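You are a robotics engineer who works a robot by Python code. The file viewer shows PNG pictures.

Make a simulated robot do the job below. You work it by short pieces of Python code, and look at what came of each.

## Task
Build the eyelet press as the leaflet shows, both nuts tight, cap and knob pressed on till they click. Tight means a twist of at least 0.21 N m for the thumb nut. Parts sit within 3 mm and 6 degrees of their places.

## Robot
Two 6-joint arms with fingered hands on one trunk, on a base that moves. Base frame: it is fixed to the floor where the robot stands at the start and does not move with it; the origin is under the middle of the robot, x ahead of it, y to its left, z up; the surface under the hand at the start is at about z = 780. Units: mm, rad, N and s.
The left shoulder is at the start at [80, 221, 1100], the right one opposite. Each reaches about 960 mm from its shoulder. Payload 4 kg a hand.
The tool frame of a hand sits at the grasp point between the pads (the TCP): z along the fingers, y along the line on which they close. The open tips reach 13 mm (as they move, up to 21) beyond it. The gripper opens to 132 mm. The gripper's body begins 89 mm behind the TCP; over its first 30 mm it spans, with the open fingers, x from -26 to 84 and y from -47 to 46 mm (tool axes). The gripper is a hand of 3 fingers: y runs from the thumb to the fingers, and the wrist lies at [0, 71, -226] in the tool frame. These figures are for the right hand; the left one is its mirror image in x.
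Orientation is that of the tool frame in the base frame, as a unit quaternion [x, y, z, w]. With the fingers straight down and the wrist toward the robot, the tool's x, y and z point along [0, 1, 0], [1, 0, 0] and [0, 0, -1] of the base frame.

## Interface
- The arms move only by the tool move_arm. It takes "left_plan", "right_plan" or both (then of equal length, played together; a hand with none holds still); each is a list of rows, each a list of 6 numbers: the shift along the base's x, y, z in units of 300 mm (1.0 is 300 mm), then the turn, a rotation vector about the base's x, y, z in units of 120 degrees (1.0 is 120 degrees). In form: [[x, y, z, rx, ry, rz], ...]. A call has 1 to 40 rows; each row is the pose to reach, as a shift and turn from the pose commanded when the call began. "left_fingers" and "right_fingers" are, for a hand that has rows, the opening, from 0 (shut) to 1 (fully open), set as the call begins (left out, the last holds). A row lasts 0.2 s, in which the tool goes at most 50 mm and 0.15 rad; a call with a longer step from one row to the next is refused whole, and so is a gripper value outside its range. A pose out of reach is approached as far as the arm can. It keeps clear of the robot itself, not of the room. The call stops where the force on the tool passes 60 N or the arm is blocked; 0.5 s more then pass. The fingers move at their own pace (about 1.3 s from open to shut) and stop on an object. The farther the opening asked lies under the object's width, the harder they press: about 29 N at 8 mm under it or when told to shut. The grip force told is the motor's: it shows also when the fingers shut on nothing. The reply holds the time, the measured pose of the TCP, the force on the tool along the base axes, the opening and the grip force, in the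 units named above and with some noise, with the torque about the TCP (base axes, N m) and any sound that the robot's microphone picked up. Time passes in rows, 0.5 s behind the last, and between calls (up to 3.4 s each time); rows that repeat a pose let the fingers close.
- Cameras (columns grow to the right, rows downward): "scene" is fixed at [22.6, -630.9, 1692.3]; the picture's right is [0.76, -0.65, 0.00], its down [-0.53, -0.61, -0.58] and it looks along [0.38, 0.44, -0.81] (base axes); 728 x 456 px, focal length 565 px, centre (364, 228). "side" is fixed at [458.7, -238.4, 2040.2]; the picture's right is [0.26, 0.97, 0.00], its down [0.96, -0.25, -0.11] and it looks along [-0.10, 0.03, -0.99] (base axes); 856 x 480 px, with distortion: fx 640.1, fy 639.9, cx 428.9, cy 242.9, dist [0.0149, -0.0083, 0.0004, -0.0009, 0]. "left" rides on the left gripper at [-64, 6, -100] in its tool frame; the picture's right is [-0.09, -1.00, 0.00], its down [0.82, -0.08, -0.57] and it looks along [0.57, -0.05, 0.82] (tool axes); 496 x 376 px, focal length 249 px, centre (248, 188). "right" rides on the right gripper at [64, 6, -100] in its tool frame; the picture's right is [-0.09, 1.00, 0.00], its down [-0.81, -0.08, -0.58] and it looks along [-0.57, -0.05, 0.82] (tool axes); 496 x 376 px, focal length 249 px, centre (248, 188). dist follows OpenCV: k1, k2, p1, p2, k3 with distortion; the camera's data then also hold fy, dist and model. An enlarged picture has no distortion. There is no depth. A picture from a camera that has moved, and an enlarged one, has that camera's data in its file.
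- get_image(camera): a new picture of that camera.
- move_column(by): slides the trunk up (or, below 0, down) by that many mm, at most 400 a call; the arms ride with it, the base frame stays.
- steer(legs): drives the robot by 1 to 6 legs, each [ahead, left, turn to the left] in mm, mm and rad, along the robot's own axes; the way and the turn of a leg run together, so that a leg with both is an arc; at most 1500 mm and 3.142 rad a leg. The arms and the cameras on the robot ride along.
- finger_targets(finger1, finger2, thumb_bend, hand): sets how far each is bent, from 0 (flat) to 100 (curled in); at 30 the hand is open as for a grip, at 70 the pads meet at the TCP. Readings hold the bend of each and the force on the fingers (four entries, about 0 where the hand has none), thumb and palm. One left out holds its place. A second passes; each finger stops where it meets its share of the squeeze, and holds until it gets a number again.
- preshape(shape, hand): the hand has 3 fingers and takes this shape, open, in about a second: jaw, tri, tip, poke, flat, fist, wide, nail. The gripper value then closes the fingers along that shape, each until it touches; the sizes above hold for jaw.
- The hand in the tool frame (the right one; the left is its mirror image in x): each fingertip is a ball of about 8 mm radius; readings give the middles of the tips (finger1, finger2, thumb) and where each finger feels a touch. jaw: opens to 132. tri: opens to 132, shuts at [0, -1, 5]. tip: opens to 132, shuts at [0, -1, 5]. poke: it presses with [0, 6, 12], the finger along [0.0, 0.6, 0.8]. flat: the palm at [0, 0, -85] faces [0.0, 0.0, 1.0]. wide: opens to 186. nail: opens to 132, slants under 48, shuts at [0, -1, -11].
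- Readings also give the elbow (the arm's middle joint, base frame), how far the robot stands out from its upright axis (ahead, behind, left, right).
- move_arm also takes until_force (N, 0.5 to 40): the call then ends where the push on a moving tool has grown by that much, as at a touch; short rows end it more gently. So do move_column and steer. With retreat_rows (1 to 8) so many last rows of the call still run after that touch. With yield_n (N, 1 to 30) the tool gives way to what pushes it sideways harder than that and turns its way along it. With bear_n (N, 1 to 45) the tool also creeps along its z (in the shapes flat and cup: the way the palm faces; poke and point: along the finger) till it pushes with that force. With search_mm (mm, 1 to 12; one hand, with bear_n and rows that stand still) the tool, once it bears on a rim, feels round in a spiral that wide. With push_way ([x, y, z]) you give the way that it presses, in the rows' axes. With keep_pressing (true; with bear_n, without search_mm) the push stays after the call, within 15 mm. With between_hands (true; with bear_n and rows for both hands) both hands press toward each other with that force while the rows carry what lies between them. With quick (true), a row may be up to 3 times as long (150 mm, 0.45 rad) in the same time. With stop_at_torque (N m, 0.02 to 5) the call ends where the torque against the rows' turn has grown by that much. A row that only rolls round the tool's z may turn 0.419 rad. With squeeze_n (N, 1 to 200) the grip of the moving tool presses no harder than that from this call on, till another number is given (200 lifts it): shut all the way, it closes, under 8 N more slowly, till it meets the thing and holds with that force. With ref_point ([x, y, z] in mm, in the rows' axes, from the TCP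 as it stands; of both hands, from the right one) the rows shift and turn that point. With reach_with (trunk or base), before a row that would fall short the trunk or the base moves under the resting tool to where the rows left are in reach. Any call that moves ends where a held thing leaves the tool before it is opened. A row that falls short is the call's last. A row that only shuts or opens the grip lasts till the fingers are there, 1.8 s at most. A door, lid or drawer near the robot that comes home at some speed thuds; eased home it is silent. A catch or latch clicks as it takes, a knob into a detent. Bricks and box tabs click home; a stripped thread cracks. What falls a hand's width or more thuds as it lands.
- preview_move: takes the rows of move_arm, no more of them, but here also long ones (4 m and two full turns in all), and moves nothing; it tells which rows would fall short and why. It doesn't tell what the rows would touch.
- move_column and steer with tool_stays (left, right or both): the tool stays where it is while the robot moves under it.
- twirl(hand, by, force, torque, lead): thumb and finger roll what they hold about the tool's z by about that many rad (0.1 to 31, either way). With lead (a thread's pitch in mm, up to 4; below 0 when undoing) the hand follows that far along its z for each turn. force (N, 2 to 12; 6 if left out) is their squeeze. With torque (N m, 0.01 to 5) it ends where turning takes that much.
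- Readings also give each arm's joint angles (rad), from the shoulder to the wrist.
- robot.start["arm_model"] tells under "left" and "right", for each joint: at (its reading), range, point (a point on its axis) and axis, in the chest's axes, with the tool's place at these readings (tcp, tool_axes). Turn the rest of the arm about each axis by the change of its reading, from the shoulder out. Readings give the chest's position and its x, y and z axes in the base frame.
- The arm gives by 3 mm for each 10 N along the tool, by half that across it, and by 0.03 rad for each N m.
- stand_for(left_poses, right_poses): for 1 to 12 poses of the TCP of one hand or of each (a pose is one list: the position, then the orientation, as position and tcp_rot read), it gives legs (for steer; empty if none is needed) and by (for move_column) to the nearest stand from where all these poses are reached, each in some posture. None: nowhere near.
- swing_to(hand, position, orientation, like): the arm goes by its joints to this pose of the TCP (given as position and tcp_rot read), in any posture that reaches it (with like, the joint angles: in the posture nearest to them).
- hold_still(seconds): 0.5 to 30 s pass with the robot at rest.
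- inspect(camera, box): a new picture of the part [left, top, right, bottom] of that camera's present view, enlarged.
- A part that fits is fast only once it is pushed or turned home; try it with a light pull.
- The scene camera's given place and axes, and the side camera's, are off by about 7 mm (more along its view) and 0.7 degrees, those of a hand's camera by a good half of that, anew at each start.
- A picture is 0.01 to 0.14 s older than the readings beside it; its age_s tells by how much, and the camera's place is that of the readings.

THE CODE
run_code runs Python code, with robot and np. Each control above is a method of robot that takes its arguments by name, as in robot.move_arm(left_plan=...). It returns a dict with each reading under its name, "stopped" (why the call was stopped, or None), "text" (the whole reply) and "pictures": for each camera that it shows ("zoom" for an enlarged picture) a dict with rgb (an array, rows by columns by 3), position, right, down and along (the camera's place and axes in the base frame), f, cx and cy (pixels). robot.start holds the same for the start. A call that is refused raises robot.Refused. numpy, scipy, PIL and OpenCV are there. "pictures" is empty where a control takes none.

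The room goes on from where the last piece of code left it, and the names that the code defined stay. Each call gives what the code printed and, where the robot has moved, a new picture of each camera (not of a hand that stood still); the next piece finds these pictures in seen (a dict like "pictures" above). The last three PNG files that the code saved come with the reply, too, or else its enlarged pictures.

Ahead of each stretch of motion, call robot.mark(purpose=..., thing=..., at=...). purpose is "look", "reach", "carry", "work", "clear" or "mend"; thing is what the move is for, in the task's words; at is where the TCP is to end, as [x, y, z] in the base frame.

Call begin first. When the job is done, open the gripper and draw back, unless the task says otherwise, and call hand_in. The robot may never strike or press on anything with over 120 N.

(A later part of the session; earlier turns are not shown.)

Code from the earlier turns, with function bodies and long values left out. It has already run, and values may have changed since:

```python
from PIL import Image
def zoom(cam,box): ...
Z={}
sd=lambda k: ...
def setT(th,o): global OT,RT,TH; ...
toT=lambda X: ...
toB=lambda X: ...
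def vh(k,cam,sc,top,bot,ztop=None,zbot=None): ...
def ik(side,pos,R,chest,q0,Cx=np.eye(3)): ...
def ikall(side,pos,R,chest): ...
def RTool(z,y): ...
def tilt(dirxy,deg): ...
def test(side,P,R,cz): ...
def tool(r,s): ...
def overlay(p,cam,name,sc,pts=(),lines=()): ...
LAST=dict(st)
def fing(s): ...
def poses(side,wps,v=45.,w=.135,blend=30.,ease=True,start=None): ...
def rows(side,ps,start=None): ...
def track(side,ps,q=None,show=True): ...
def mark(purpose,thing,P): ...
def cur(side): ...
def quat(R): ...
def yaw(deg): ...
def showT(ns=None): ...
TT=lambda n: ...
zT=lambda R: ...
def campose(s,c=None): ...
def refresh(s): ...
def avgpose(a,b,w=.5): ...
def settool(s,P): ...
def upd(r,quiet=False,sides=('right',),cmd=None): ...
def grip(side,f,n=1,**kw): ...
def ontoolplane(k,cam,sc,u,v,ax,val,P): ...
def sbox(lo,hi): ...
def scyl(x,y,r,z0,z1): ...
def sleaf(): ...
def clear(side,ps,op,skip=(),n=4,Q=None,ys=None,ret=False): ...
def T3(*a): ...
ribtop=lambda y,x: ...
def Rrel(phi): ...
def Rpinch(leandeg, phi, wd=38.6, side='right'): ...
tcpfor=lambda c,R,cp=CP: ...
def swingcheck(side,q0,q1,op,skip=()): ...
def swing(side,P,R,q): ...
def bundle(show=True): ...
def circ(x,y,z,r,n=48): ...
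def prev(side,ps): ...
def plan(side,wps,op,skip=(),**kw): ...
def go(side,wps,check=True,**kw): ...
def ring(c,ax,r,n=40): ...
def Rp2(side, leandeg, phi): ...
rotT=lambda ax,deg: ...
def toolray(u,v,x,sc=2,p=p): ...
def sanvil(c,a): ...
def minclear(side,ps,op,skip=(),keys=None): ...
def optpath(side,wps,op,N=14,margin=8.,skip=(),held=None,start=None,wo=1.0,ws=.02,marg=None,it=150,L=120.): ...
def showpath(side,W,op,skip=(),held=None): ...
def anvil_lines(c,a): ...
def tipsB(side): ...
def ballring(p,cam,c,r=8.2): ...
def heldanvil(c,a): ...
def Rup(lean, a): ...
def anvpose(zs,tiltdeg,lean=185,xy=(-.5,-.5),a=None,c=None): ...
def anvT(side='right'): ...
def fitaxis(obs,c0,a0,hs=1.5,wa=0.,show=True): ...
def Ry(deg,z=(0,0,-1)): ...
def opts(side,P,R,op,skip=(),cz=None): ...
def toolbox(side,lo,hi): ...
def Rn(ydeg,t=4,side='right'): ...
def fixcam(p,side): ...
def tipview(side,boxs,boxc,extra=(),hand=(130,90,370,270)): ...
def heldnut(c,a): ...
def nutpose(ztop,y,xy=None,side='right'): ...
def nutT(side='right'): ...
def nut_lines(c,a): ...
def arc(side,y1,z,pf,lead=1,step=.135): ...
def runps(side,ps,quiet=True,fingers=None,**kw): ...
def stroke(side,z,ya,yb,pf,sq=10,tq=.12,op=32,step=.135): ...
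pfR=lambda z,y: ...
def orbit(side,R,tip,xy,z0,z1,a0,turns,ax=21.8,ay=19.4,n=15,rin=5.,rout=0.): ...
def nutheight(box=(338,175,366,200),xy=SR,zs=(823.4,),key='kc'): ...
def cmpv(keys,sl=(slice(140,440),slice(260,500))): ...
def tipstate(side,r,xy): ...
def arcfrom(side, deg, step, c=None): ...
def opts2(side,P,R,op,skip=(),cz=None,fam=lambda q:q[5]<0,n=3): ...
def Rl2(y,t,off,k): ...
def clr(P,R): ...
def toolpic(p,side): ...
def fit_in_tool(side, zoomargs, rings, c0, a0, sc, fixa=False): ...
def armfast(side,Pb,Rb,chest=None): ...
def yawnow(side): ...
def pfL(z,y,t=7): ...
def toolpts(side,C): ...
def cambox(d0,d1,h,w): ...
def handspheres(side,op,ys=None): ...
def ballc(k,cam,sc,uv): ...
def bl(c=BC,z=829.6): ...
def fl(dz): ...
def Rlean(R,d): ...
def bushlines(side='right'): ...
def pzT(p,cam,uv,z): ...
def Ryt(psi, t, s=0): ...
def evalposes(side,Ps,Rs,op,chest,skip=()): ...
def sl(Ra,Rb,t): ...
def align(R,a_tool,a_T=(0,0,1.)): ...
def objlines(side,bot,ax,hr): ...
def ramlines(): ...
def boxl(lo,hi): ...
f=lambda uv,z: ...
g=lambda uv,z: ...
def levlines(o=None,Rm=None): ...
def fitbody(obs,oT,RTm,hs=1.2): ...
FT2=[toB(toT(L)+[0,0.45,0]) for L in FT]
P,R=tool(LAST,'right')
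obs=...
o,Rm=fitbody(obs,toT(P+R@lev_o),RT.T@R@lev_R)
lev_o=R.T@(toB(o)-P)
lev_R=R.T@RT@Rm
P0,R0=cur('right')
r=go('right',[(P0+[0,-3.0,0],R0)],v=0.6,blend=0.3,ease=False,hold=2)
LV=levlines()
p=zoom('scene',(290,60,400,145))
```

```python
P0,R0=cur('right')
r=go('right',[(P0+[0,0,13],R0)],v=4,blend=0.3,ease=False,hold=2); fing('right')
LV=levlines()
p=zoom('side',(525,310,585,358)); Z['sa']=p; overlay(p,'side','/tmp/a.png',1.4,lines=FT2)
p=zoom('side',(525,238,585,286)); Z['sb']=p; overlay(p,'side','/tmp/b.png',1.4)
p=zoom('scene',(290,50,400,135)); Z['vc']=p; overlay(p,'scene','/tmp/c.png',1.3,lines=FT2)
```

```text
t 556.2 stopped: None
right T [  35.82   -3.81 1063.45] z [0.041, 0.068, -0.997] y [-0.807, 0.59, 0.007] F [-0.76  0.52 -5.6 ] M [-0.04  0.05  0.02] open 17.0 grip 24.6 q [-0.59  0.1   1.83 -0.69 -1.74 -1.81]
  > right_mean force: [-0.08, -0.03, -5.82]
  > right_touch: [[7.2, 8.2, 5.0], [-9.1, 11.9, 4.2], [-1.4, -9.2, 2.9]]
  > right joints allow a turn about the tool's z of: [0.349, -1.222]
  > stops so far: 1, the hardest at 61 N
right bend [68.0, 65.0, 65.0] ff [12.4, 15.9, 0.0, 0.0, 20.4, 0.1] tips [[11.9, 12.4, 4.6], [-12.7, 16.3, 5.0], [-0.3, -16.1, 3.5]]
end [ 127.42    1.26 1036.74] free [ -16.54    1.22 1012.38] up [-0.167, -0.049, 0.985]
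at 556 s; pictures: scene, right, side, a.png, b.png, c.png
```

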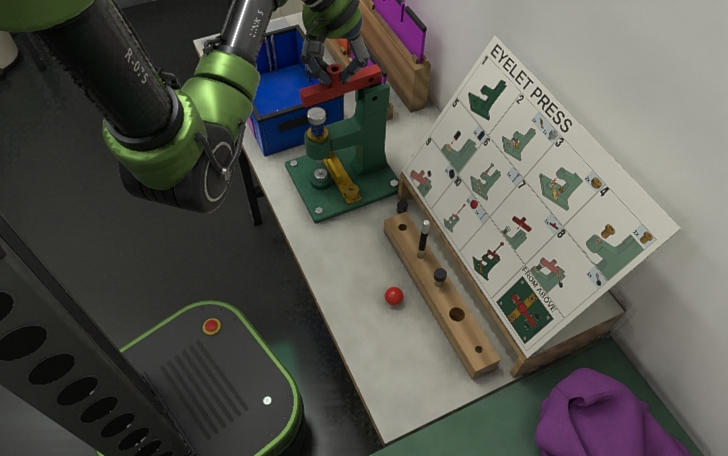

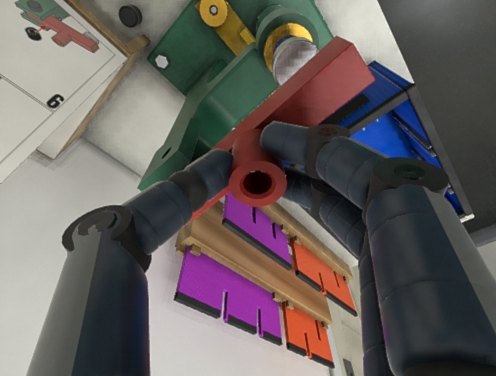

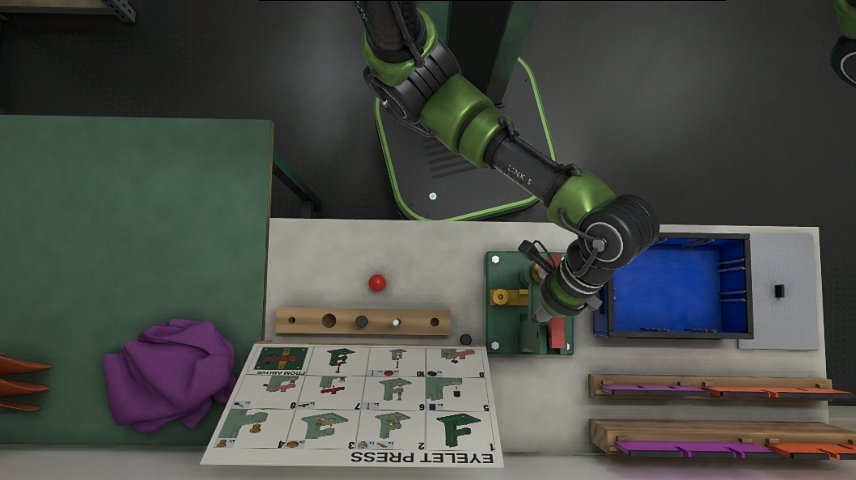

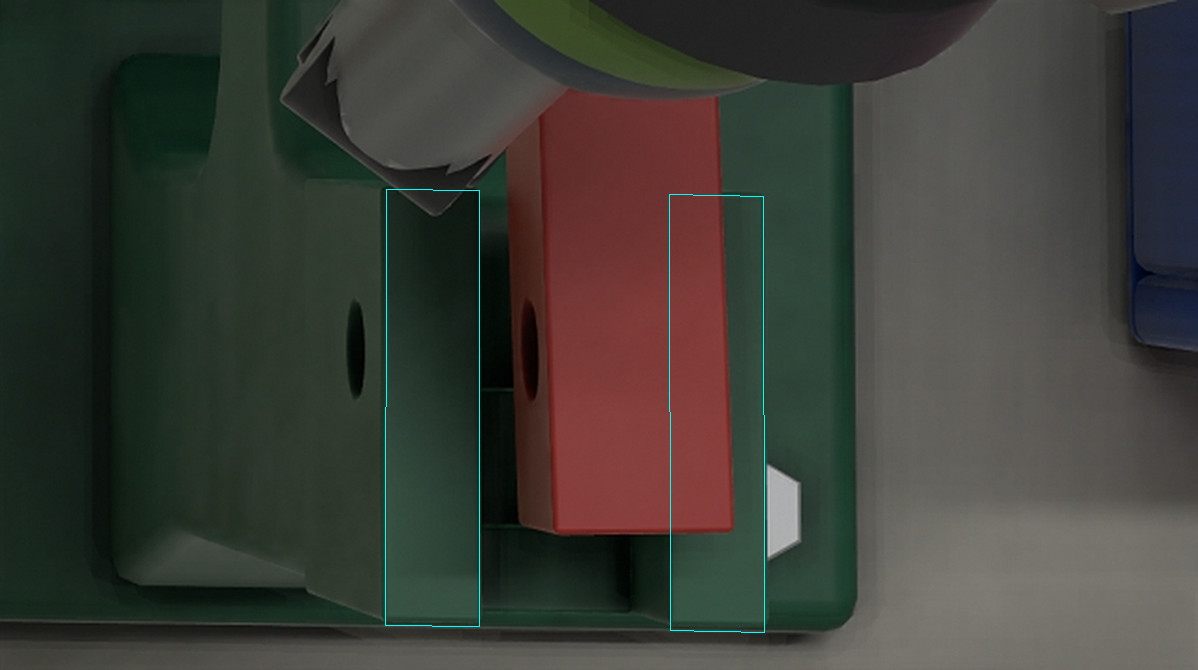

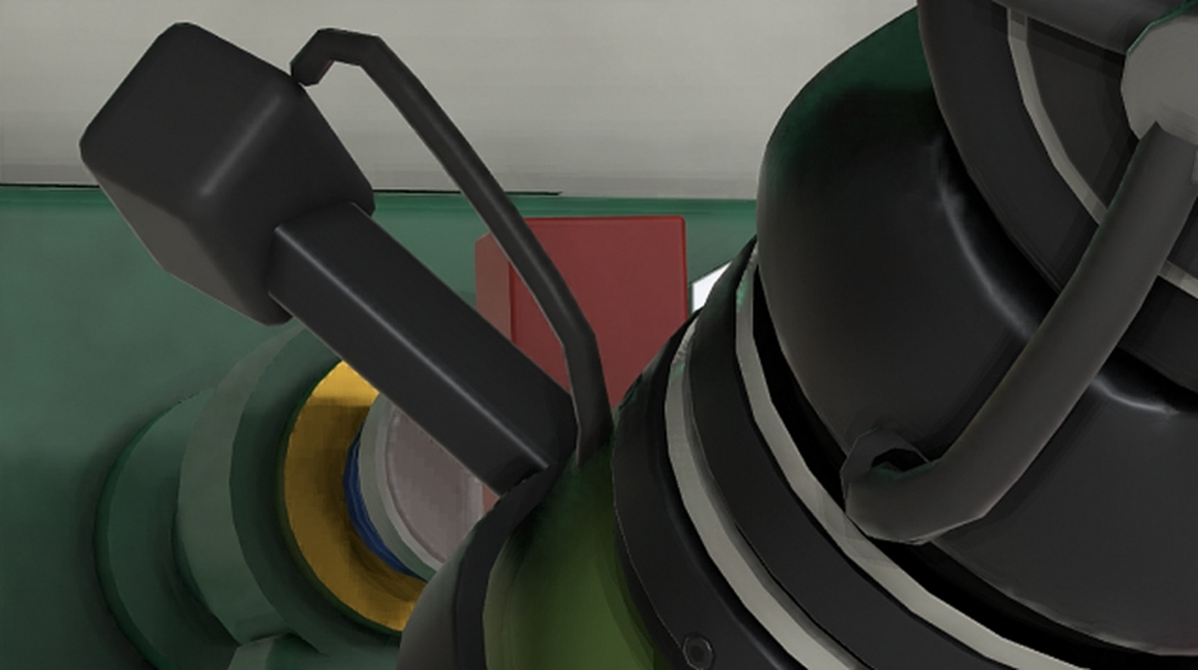

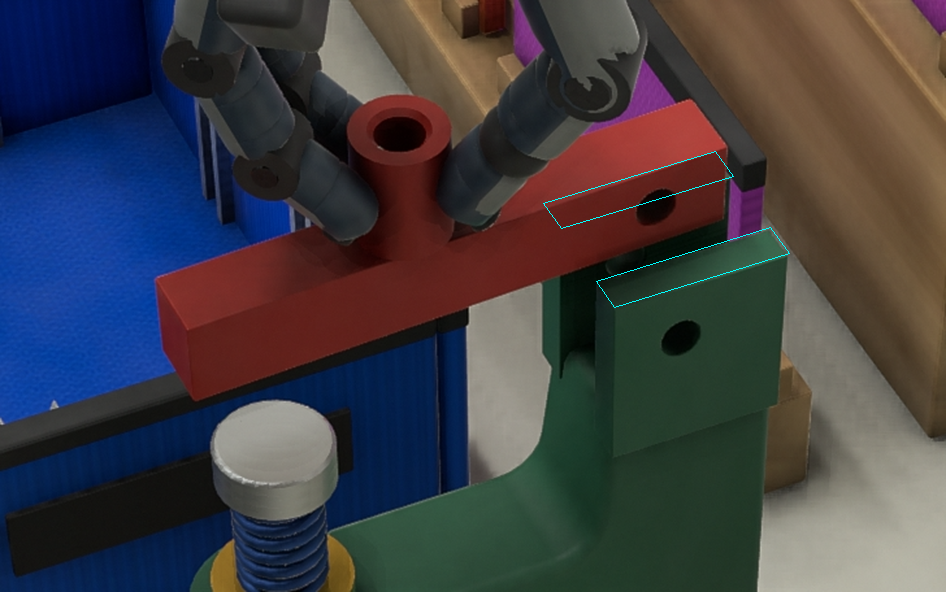

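```python
P,R=tool(LAST,'right')
obs=[('sa','side',1.4,[((0,-9.75,23.2),(554,531)),((0,9.75,23.2),(734,529)),((0,-9.75,0),(519,524))]),
     ('sb','side',1.4,[((-146,9.75,23.2),(686,216)),((-146,-9.75,0),(476,242))]),
     ('vc','scene',1.3,[((-146,9.75,23.2),(156,279)),((-146,-9.75,23.2),(187,331)),((-146,-9.75,0),(195,401)),((0,9.75,23.2),(690,100)),((0,-9.75,23.2),(727,147)),((0,-9.75,0),(724,218)),((-84.8,0,53),(399,130))])]
o,Rm=fitbody(obs,toT(P+R@lev_o),RT.T@R@lev_R)
for x in (0,-20,-38,-146): print(x,o+Rm@np.array([x,0,0]))
```

```text
o [ 122.75    2.87 1021.42] x [0.999, 0.029, 0.018] z [-0.017, -0.021, 1.0] hand shift [ 0. -0. -0.] rms 0.18 max 0.41
0 [ 122.75    2.87 1021.42]
-20 [ 102.76    2.29 1021.07]
-38 [  84.77    1.77 1020.75]
-146 [ -23.17   -1.36 1018.85]
at 556 s; pictures: none, as the robot has not moved
```

```python
lev_o=R.T@(toB(o)-P); lev_R=R.T@RT@Rm
P0,R0=cur('right')
r=go('right',[(P0+[-0.3,-0.2,-2.6],rotT([0,0,1],-1.6)@R0)],v=0.9,w=.008,blend=0.3,ease=False,hold=2)
LV=levlines()
p=zoom('side',(525,310,585,358)); Z['sa']=p; overlay(p,'side','/tmp/a.png',1.4,lines=FT2+LV[:2])
p=zoom('scene',(290,50,400,135)); Z['vc']=p; overlay(p,'scene','/tmp/c.png',1.3,lines=FT2+LV)
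```

```text
t 557.5 stopped: None
right T [  36.67   -4.9  1061.98] z [0.041, 0.069, -0.997] y [-0.792, 0.61, 0.009] F [ 0.14  0.25 -5.9 ] M [-0.03  0.04 -0.03] open 17.1 grip 24.0 q [-0.59  0.1   1.83 -0.69 -1.74 -1.79]
  > right_mean force: [0.06, 0.17, -5.54]
  > right_touch: [[7.6, 8.8, 5.0], [-8.9, 11.2, 4.2], [-0.9, -9.7, 2.8]]
  > right joints allow a turn about the tool's z of: [0.349, -1.222]
  > stops so far: 1, the hardest at 61 N
end [ 122.68    0.22 1018.79] free [ -23.3    -0.05 1016.4 ] up [-0.016, -0.022, 1.0]
at 558 s; pictures: scene, side, a.png, c.png
```

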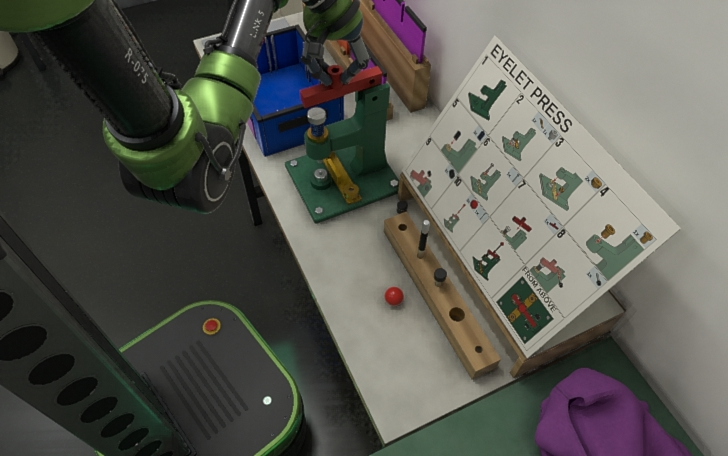

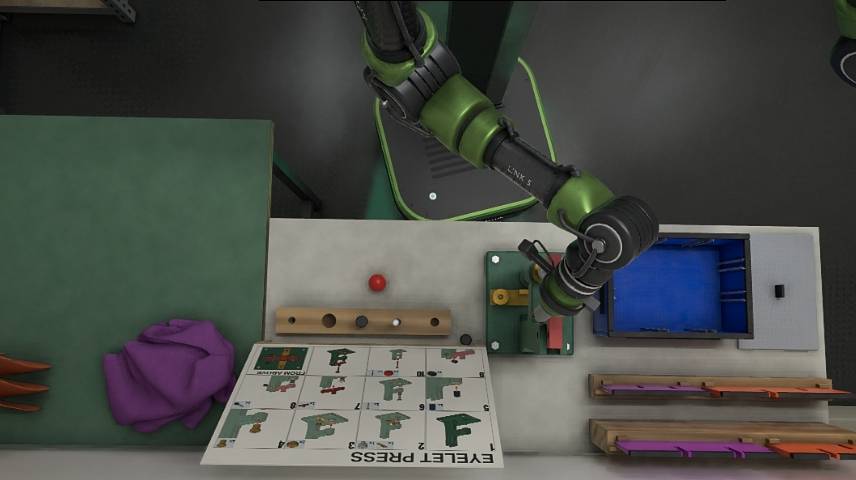

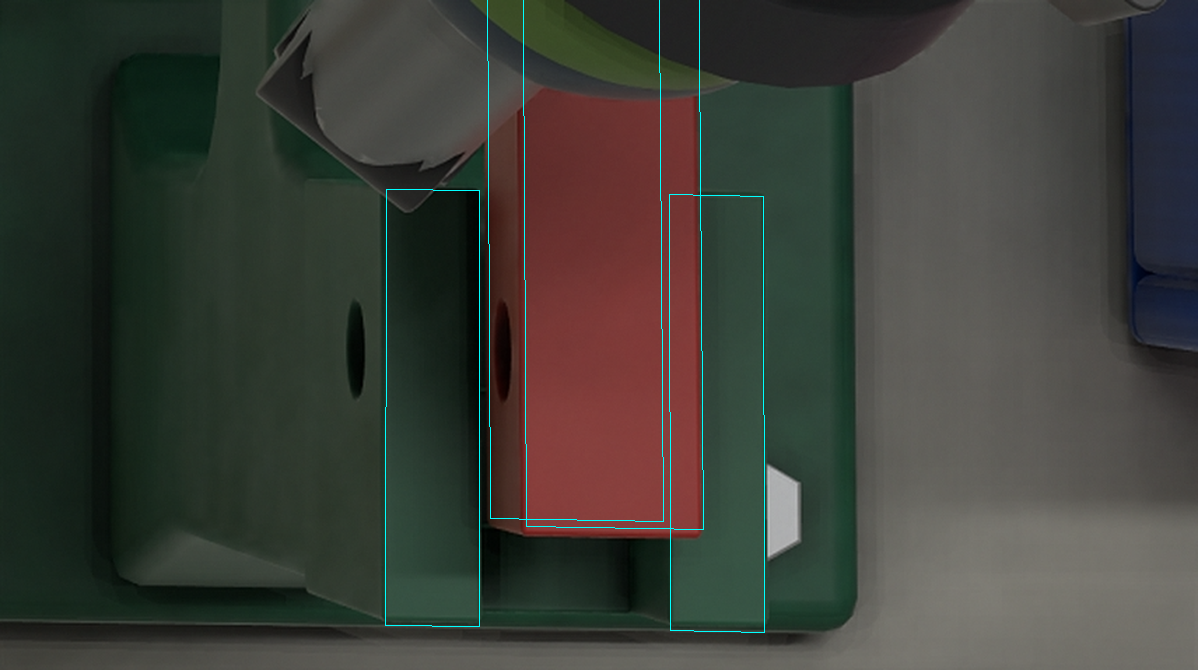

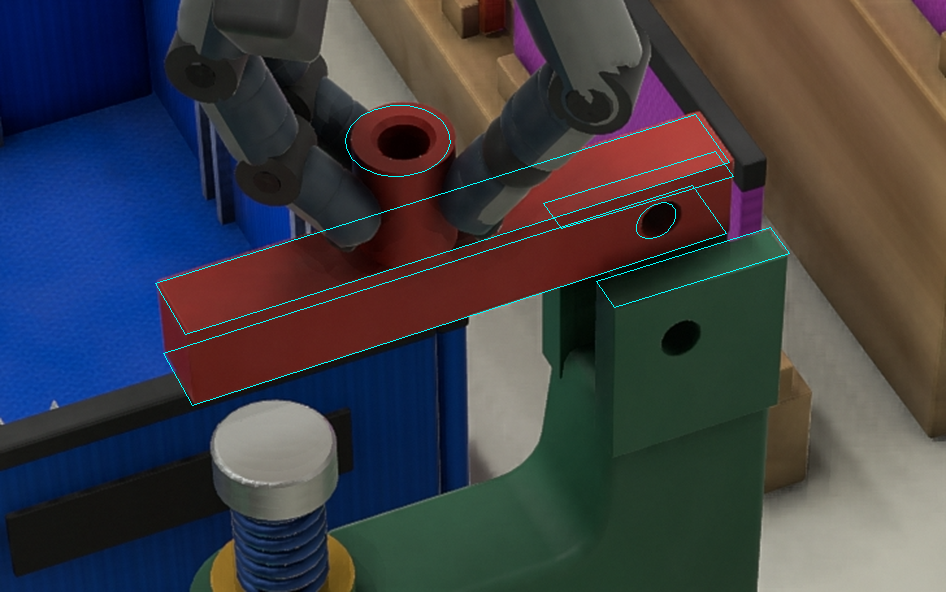

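```python
P0,R0=cur('right')
mark('carry','lever',P0+[0,0,-30])
r=go('right',[(P0+[0,0,-6.5],R0)],v=1.7,blend=0.3,ease=False,hold=1,until_force=2.0); fing('right')
LV=levlines()
p=zoom('side',(525,310,585,358)); Z['sa']=p; overlay(p,'side','/tmp/a.png',1.4,lines=FT2+LV[:2])
p=zoom('scene',(290,50,400,135)); Z['vc']=p; overlay(p,'scene','/tmp/c.png',1.3,lines=FT2+LV)
```

```text
t 559.0 stopped: stopped in row 5 (right hand): the force on the tool changed by as much as was asked; the commanded pose now lies on the row's line, as far along as the tool got
right T [  36.37   -5.25 1057.81] z [0.042, 0.069, -0.997] y [-0.793, 0.61, 0.009] F [-0.56  0.16 -5.8 ] M [-0.03  0.06 -0.01] open 17.1 grip 23.8 q [-0.59  0.1   1.82 -0.69 -1.74 -1.78]
  > right_touch: [[6.4, 9.1, 5.9], [-9.0, 11.8, 3.9], [-0.6, -9.8, 3.2]]
  > right joints allow a turn about the tool's z of: [0.349, -1.222]
  > stops so far: 1, the hardest at 61 N
  > stopped in row 5 (right hand): the force on the tool changed by as much as was asked; the commanded pose now lies on the row's line, as far along as the tool got
right bend [68.0, 65.0, 65.0] ff [11.6, 16.6, 0.0, 0.0, 20.4, 0.1] tips [[11.9, 12.4, 4.6], [-12.7, 16.3, 5.0], [-0.3, -16.1, 3.5]]
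end [ 122.51   -0.12 1014.6 ] free [ -23.47   -0.73 1012.47] up [-0.015, -0.023, 1.0]
at 559 s; pictures: scene, right, side, a.png, c.png
```

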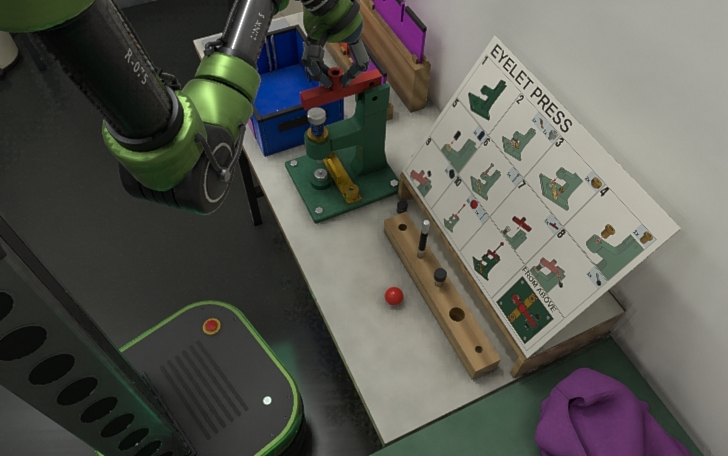

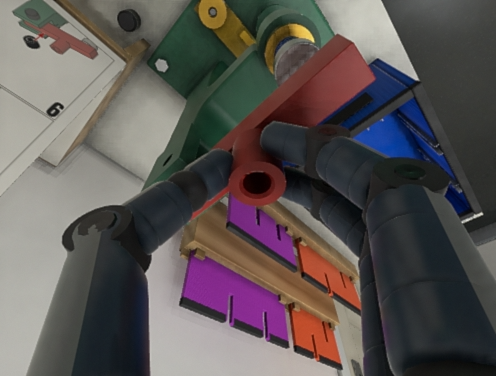

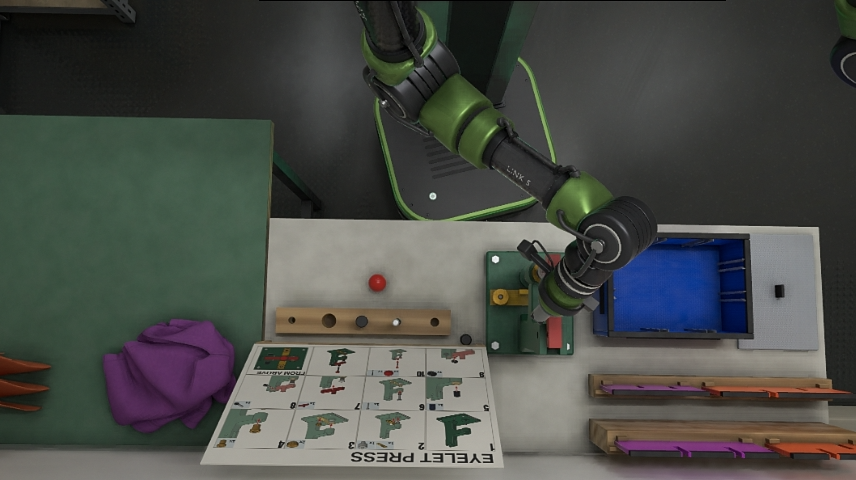

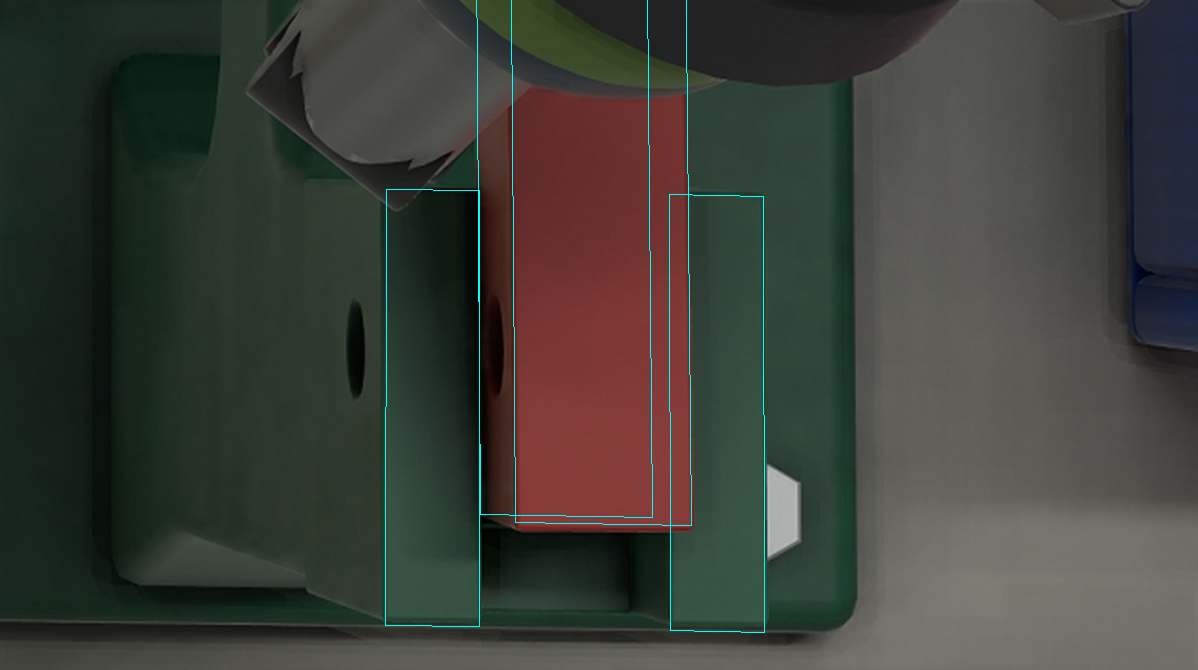

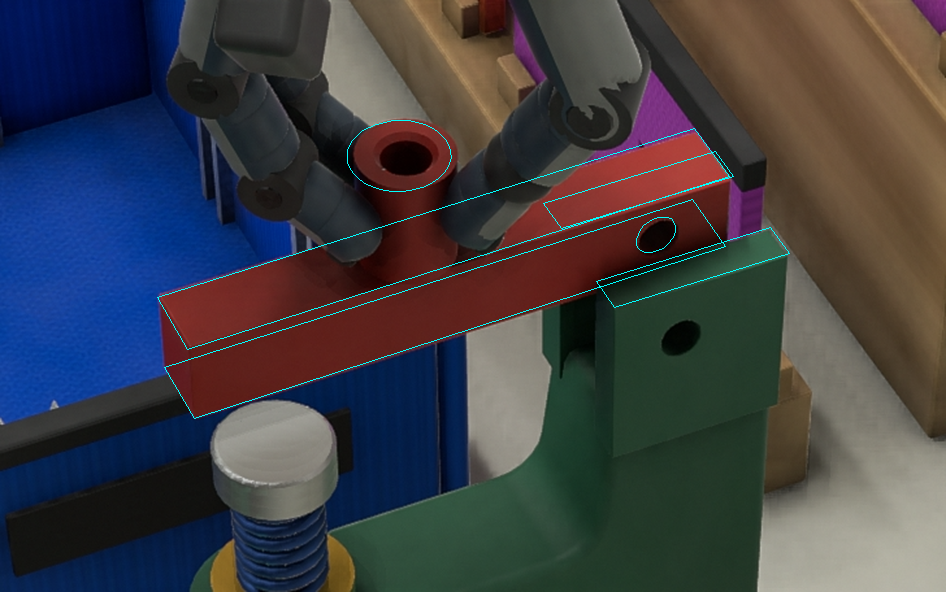

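```python
import inspect as _ins
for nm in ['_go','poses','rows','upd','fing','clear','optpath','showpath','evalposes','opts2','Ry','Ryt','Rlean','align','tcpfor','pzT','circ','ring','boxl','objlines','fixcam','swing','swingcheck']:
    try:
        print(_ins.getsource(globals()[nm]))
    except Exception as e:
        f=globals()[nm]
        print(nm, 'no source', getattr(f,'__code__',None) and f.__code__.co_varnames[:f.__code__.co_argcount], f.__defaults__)
L=levlines()
overlay(zoom('side',(525,310,585,358)),'side','/tmp/s.png',1.2,lines=L+list(FT2))
overlay(zoom('scene',(290,60,400,145)),'scene','/tmp/c.png',1.3,lines=L+list(FT2))
Image.fromarray(robot.get_image(camera='scene')['pictures']['scene']['rgb'].astype(np.uint8)).resize((1456,912),Image.LANCZOS).save('/tmp/full.png')
```

```text
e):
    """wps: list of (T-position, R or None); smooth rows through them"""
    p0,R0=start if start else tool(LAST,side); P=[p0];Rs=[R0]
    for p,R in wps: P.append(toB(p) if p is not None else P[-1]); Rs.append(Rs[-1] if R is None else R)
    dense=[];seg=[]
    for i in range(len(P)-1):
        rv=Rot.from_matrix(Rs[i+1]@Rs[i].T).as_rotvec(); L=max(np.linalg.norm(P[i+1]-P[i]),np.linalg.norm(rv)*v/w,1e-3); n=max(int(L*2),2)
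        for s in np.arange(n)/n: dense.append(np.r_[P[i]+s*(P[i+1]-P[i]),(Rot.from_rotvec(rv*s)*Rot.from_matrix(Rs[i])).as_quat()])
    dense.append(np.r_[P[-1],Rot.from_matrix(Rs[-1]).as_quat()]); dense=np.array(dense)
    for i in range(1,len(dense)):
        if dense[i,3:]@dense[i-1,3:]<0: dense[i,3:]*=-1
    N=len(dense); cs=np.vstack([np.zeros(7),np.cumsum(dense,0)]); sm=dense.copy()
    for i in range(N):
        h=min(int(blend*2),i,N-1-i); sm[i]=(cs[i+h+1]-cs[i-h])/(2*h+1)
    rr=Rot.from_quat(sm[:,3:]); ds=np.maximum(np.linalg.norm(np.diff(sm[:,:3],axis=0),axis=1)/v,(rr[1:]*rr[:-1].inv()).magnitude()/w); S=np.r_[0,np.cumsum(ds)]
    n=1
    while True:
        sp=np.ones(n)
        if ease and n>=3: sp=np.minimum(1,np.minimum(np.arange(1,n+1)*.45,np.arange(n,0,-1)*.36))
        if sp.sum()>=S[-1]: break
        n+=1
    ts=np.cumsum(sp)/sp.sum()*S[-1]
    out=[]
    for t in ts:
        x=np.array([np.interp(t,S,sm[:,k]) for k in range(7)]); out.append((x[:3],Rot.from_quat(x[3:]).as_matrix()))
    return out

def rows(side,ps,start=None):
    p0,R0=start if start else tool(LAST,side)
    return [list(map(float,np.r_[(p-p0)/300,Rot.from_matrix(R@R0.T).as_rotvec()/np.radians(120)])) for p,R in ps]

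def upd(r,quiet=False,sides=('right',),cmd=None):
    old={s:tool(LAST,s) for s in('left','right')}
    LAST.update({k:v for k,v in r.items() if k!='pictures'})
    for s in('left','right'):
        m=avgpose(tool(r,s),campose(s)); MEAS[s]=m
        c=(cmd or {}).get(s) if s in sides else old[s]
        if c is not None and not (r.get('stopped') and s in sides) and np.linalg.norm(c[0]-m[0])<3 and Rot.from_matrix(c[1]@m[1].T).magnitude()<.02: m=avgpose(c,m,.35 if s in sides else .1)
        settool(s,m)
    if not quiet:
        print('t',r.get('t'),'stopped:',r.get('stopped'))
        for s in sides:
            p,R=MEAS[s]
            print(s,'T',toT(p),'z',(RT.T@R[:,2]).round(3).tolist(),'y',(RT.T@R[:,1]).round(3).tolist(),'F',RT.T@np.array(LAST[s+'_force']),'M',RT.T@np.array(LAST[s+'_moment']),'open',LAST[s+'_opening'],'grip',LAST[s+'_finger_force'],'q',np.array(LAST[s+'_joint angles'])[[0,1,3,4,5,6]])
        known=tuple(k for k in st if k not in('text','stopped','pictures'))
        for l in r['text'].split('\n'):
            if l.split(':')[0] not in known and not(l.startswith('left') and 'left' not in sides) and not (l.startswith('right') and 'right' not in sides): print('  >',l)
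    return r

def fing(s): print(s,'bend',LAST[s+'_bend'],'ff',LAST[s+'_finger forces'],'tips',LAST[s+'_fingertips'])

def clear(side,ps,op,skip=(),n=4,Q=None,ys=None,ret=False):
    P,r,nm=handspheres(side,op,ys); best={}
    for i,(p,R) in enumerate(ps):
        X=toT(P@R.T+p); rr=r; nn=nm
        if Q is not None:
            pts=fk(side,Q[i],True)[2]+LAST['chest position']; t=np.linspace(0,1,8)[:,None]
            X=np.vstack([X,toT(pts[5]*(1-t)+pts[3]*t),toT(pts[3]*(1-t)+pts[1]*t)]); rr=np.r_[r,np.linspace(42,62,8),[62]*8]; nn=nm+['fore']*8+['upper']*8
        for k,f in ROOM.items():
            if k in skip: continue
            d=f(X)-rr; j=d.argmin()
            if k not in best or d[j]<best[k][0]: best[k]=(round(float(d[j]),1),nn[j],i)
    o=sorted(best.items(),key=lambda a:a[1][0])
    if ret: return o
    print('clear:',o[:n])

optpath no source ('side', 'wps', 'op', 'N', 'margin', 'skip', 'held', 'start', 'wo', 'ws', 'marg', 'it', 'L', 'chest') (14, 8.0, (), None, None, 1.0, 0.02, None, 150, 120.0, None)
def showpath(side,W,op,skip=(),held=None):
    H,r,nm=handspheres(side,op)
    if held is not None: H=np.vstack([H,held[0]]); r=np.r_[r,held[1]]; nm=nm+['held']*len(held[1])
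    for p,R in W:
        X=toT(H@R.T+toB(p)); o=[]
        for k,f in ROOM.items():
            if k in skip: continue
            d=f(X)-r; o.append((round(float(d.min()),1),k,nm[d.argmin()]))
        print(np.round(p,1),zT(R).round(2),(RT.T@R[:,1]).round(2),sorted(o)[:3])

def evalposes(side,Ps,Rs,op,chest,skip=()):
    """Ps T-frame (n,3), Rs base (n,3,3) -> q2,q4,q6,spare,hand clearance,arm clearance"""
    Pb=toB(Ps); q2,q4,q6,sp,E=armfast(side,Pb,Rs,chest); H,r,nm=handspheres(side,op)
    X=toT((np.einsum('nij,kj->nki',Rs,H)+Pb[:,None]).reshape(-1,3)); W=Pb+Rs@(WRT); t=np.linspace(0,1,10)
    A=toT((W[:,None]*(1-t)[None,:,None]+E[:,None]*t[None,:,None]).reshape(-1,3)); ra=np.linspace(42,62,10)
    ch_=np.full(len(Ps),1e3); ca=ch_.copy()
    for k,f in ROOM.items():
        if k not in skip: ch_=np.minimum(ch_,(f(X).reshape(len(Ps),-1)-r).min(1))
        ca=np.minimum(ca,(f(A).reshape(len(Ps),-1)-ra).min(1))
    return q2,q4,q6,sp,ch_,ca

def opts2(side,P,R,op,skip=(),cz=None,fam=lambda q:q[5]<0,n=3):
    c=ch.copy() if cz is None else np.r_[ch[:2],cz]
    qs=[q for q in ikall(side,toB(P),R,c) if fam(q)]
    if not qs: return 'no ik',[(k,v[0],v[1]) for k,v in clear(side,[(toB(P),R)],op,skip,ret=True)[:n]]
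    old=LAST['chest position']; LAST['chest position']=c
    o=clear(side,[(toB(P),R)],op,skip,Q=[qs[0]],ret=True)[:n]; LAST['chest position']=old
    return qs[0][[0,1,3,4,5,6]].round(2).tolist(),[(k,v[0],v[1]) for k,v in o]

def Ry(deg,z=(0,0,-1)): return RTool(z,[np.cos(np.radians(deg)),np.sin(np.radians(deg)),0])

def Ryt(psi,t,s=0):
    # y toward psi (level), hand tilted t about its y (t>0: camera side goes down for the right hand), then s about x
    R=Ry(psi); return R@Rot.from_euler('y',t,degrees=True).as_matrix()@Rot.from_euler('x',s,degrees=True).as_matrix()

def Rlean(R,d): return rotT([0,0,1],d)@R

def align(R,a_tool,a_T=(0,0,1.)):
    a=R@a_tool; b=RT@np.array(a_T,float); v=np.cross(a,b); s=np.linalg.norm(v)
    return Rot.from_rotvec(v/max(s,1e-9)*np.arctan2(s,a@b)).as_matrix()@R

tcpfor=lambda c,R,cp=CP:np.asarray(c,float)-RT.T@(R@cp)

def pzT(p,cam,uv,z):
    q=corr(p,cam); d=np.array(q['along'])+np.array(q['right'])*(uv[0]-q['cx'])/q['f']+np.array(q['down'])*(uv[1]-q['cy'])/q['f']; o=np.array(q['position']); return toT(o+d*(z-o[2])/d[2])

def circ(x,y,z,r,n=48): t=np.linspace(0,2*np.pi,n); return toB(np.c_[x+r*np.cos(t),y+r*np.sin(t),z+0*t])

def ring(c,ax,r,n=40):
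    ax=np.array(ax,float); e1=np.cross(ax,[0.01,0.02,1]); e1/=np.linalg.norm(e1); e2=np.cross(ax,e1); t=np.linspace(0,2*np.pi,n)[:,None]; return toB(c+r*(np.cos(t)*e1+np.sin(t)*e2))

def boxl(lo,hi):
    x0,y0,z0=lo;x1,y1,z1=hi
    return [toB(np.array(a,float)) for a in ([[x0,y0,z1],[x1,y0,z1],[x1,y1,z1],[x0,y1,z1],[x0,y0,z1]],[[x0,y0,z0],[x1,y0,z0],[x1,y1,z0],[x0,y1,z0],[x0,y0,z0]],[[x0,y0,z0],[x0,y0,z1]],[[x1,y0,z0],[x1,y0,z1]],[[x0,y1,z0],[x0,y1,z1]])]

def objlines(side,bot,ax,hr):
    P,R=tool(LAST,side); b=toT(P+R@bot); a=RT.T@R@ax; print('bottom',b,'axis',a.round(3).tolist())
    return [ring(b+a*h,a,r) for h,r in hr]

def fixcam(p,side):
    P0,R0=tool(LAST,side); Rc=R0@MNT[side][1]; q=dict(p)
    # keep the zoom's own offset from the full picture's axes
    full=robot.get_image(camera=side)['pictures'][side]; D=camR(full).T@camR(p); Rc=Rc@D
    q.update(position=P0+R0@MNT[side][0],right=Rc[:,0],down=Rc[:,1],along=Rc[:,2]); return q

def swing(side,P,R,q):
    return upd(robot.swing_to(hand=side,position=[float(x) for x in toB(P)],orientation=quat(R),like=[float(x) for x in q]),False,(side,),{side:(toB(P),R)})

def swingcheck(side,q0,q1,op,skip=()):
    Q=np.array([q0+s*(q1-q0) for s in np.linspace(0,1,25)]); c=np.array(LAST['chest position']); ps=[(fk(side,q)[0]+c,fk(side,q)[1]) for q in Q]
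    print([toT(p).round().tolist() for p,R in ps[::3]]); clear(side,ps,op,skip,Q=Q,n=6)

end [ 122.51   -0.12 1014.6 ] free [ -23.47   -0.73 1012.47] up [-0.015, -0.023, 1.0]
at 559 s; pictures: s.png, c.png, full.png
```

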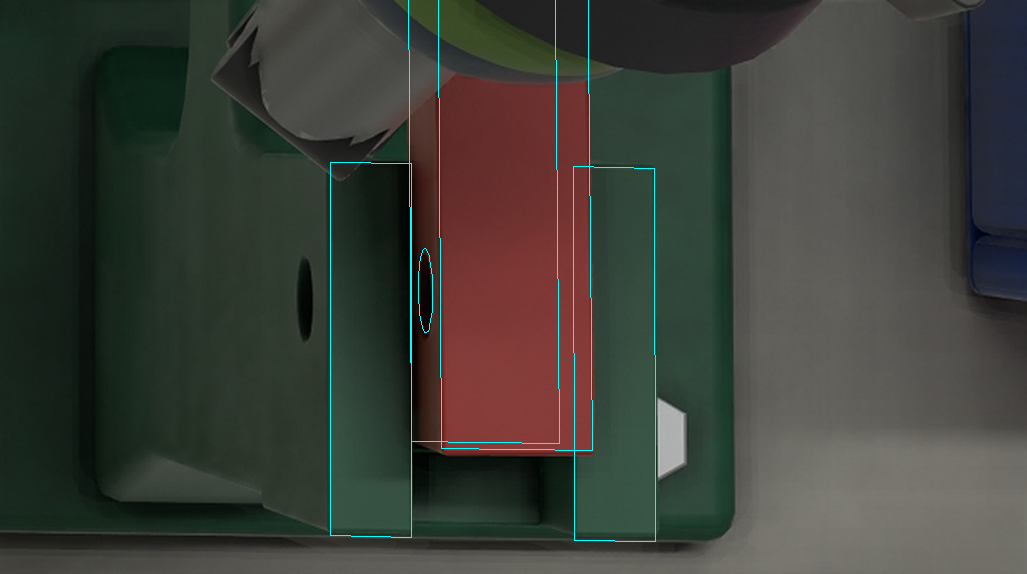

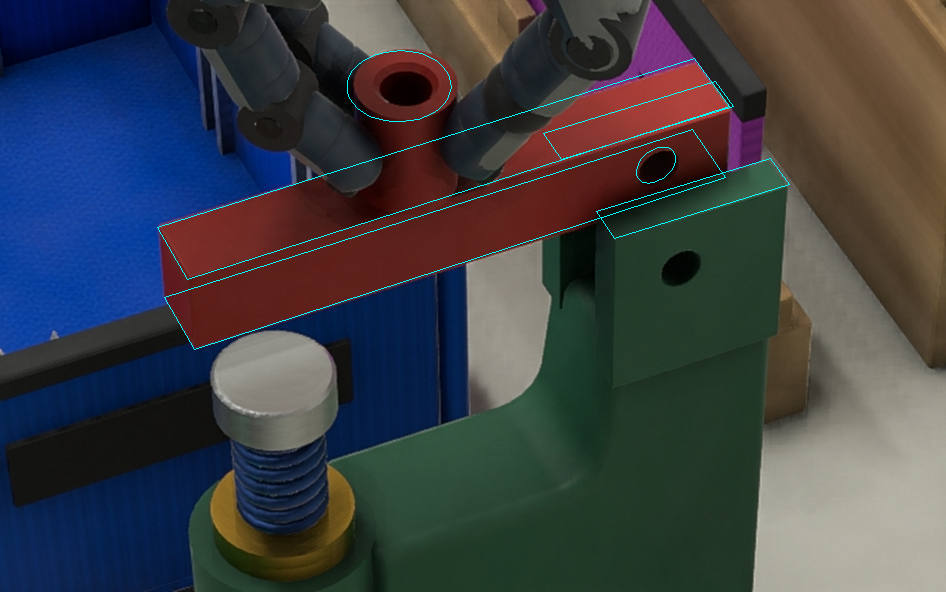

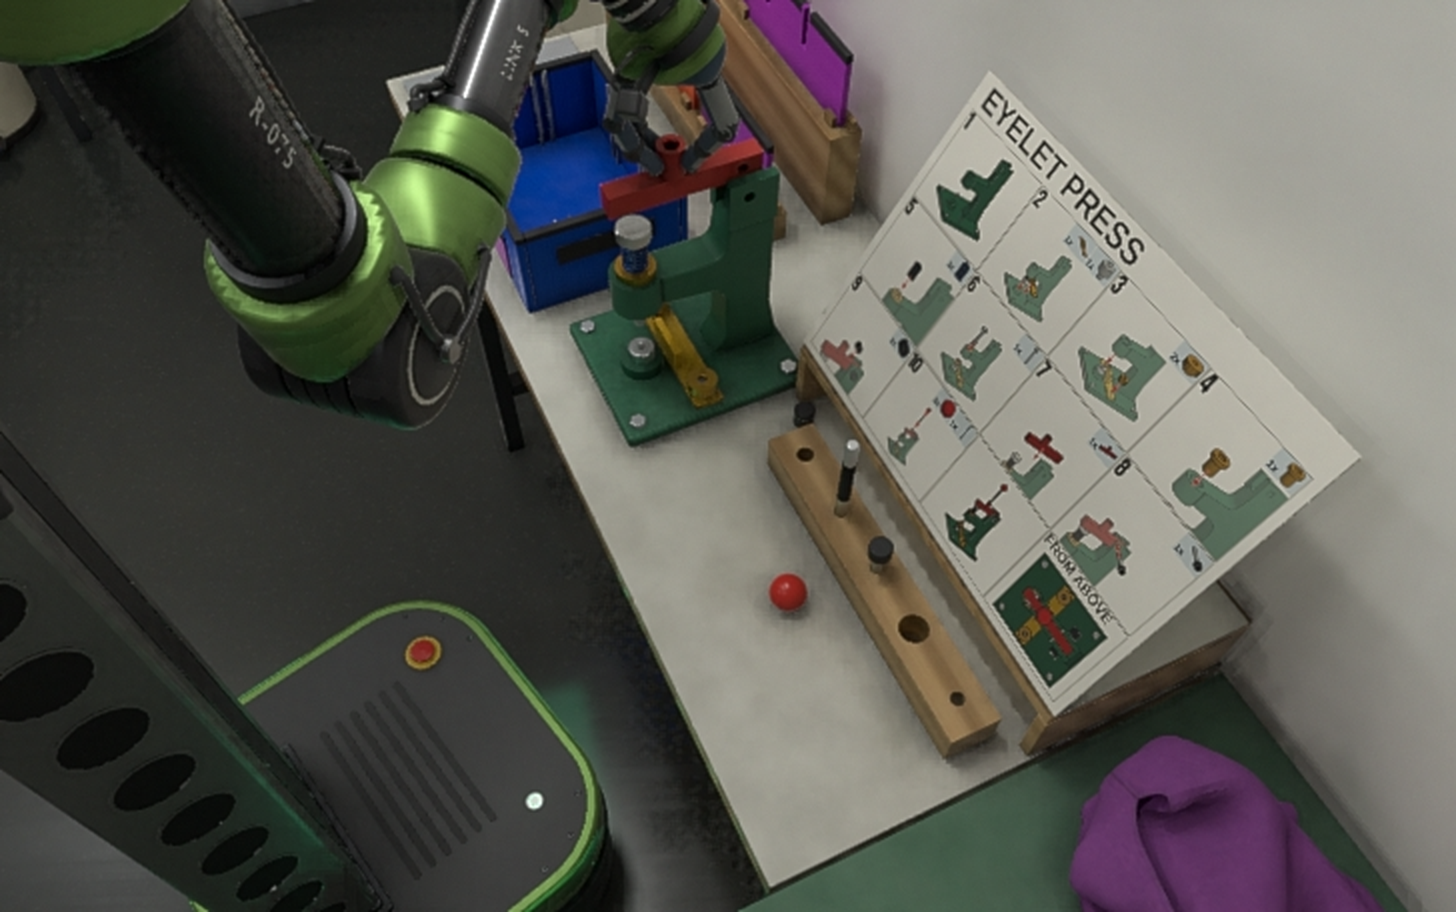

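```python
P,R=cur('right')
tgt=P+np.array([-0.2,0.4,-22])
mark('carry','lever',tgt+[1.2,0,-3.5])
r=go('right',[(tgt,None)],v=6,until_force=3.5)
L=levlines()
overlay(zoom('side',(525,310,585,358)),'side','/tmp/s.png',1.2,lines=L+list(FT2))
overlay(zoom('scene',(290,60,400,145)),'scene','/tmp/c.png',1.3,lines=L+list(FT2))
fing('right')
```

```text
t 560.7 stopped: None
right T [  36.17   -4.9  1036.25] z [0.043, 0.069, -0.997] y [-0.793, 0.609, 0.008] F [-0.29  1.06 -5.4 ] M [-0.04  0.08 -0.01] open 17.1 grip 24.0 q [-0.59  0.09  1.77 -0.69 -1.69 -1.74]
  > right_touch: [[7.1, 9.3, 6.0], [-8.5, 11.6, 3.3], [-0.8, -9.9, 2.7]]
  > right joints allow a turn about the tool's z of: [0.524, -1.222]
  > stops so far: 1, the hardest at 61 N
end [122.32   0.28 992.78] free [-23.66  -0.35 990.61] up [-0.015, -0.023, 1.0]
right bend [68.0, 65.0, 65.0] ff [11.5, 16.9, 0.1, 0.0, 20.4, 0.1] tips [[11.9, 12.4, 4.6], [-12.7, 16.3, 5.0], [-0.3, -16.1, 3.5]]
at 561 s; pictures: scene, right, side, s.png, c.png
```

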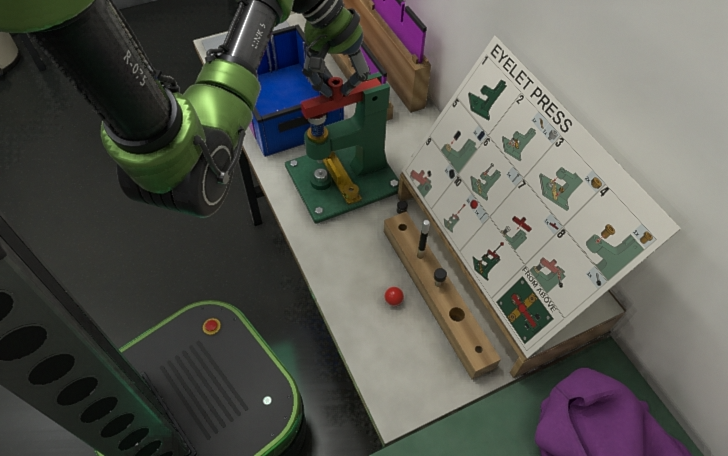

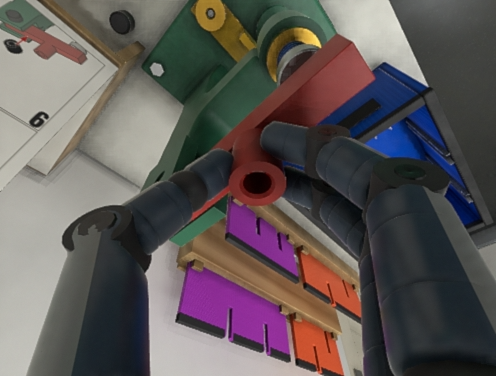

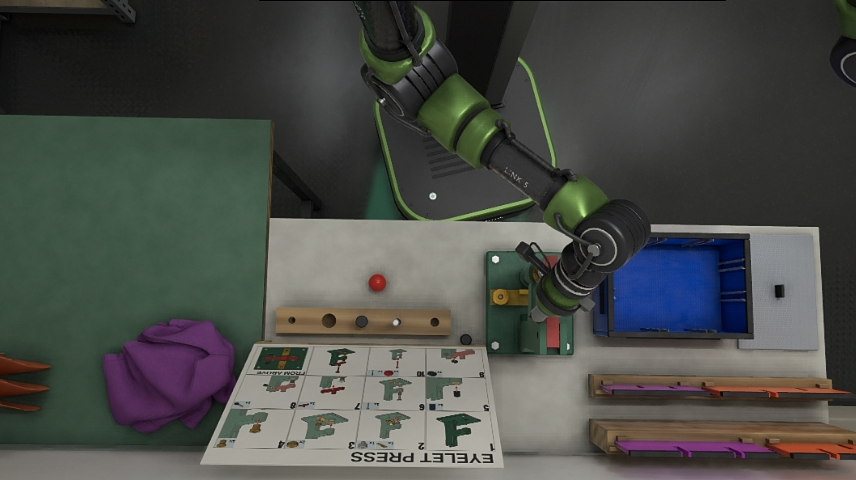

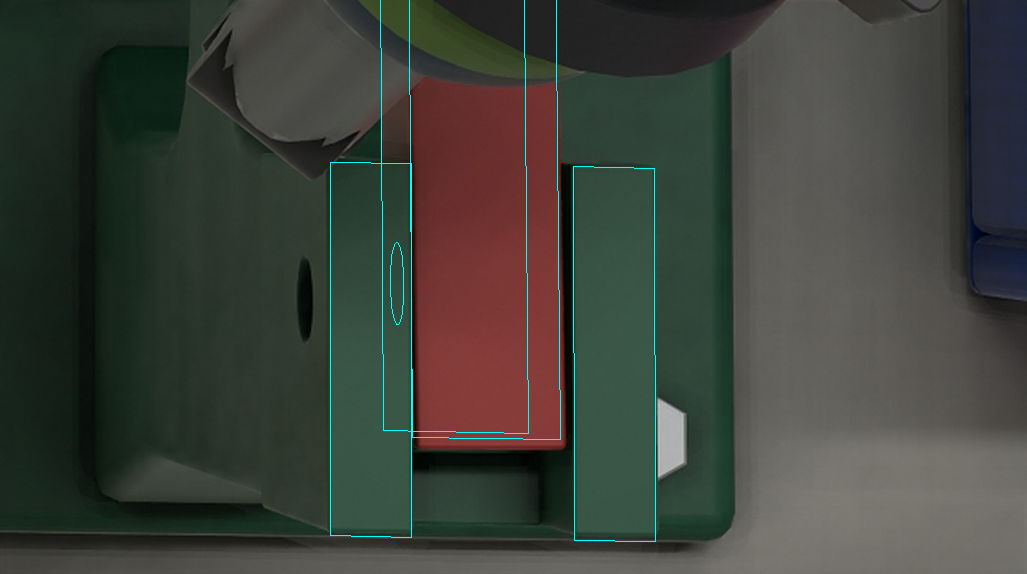

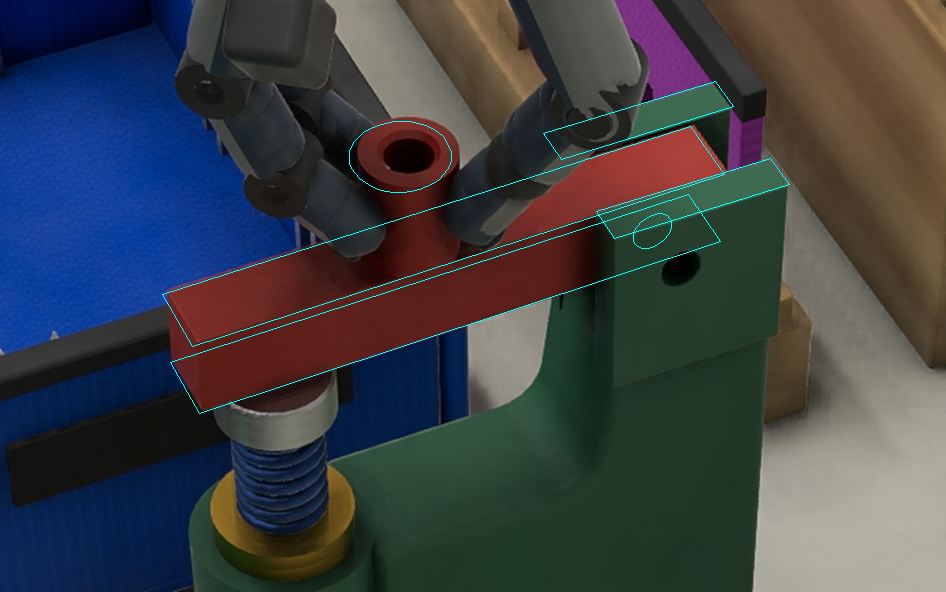

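```python
P,R=cur('right')
tgt=P+np.array([0.9,0.0,-4.5])
r=go('right',[(tgt,None)],v=1.5,hold=3)
L=levlines()
overlay(zoom('side',(525,310,585,358)),'side','/tmp/s.png',1.2,lines=L+list(FT2))
overlay(zoom('scene',(290,60,400,145)),'scene','/tmp/c.png',1.3,lines=L+list(FT2))
fing('right')
```

```text
t 562.3 stopped: None
right T [  36.09   -5.58 1032.86] z [0.042, 0.069, -0.997] y [-0.793, 0.609, 0.009] F [-1.1   1.36 -3.9 ] M [-0.05  0.06  0.03] open 17.1 grip 23.9 q [-0.58  0.09  1.76 -0.69 -1.68 -1.74]
  > right_mean force: [-0.45, 1.25, -3.78]
  > right_touch: [[6.9, 9.7, 5.8], [-9.4, 11.9, 3.6], [-0.7, -10.3, 3.4]]
  > right joints allow a turn about the tool's z of: [0.524, -1.222]
  > stops so far: 1, the hardest at 61 N
end [122.87   0.05 988.75] free [-23.11  -0.62 986.61] up [-0.015, -0.023, 1.0]
right bend [68.0, 65.0, 65.0] ff [12.0, 17.8, 0.0, 0.0, 20.1, 0.0] tips [[11.9, 12.4, 4.6], [-12.7, 16.3, 5.0], [-0.3, -16.1, 3.5]]
at 562 s; pictures: scene, right, side, s.png, c.png
```

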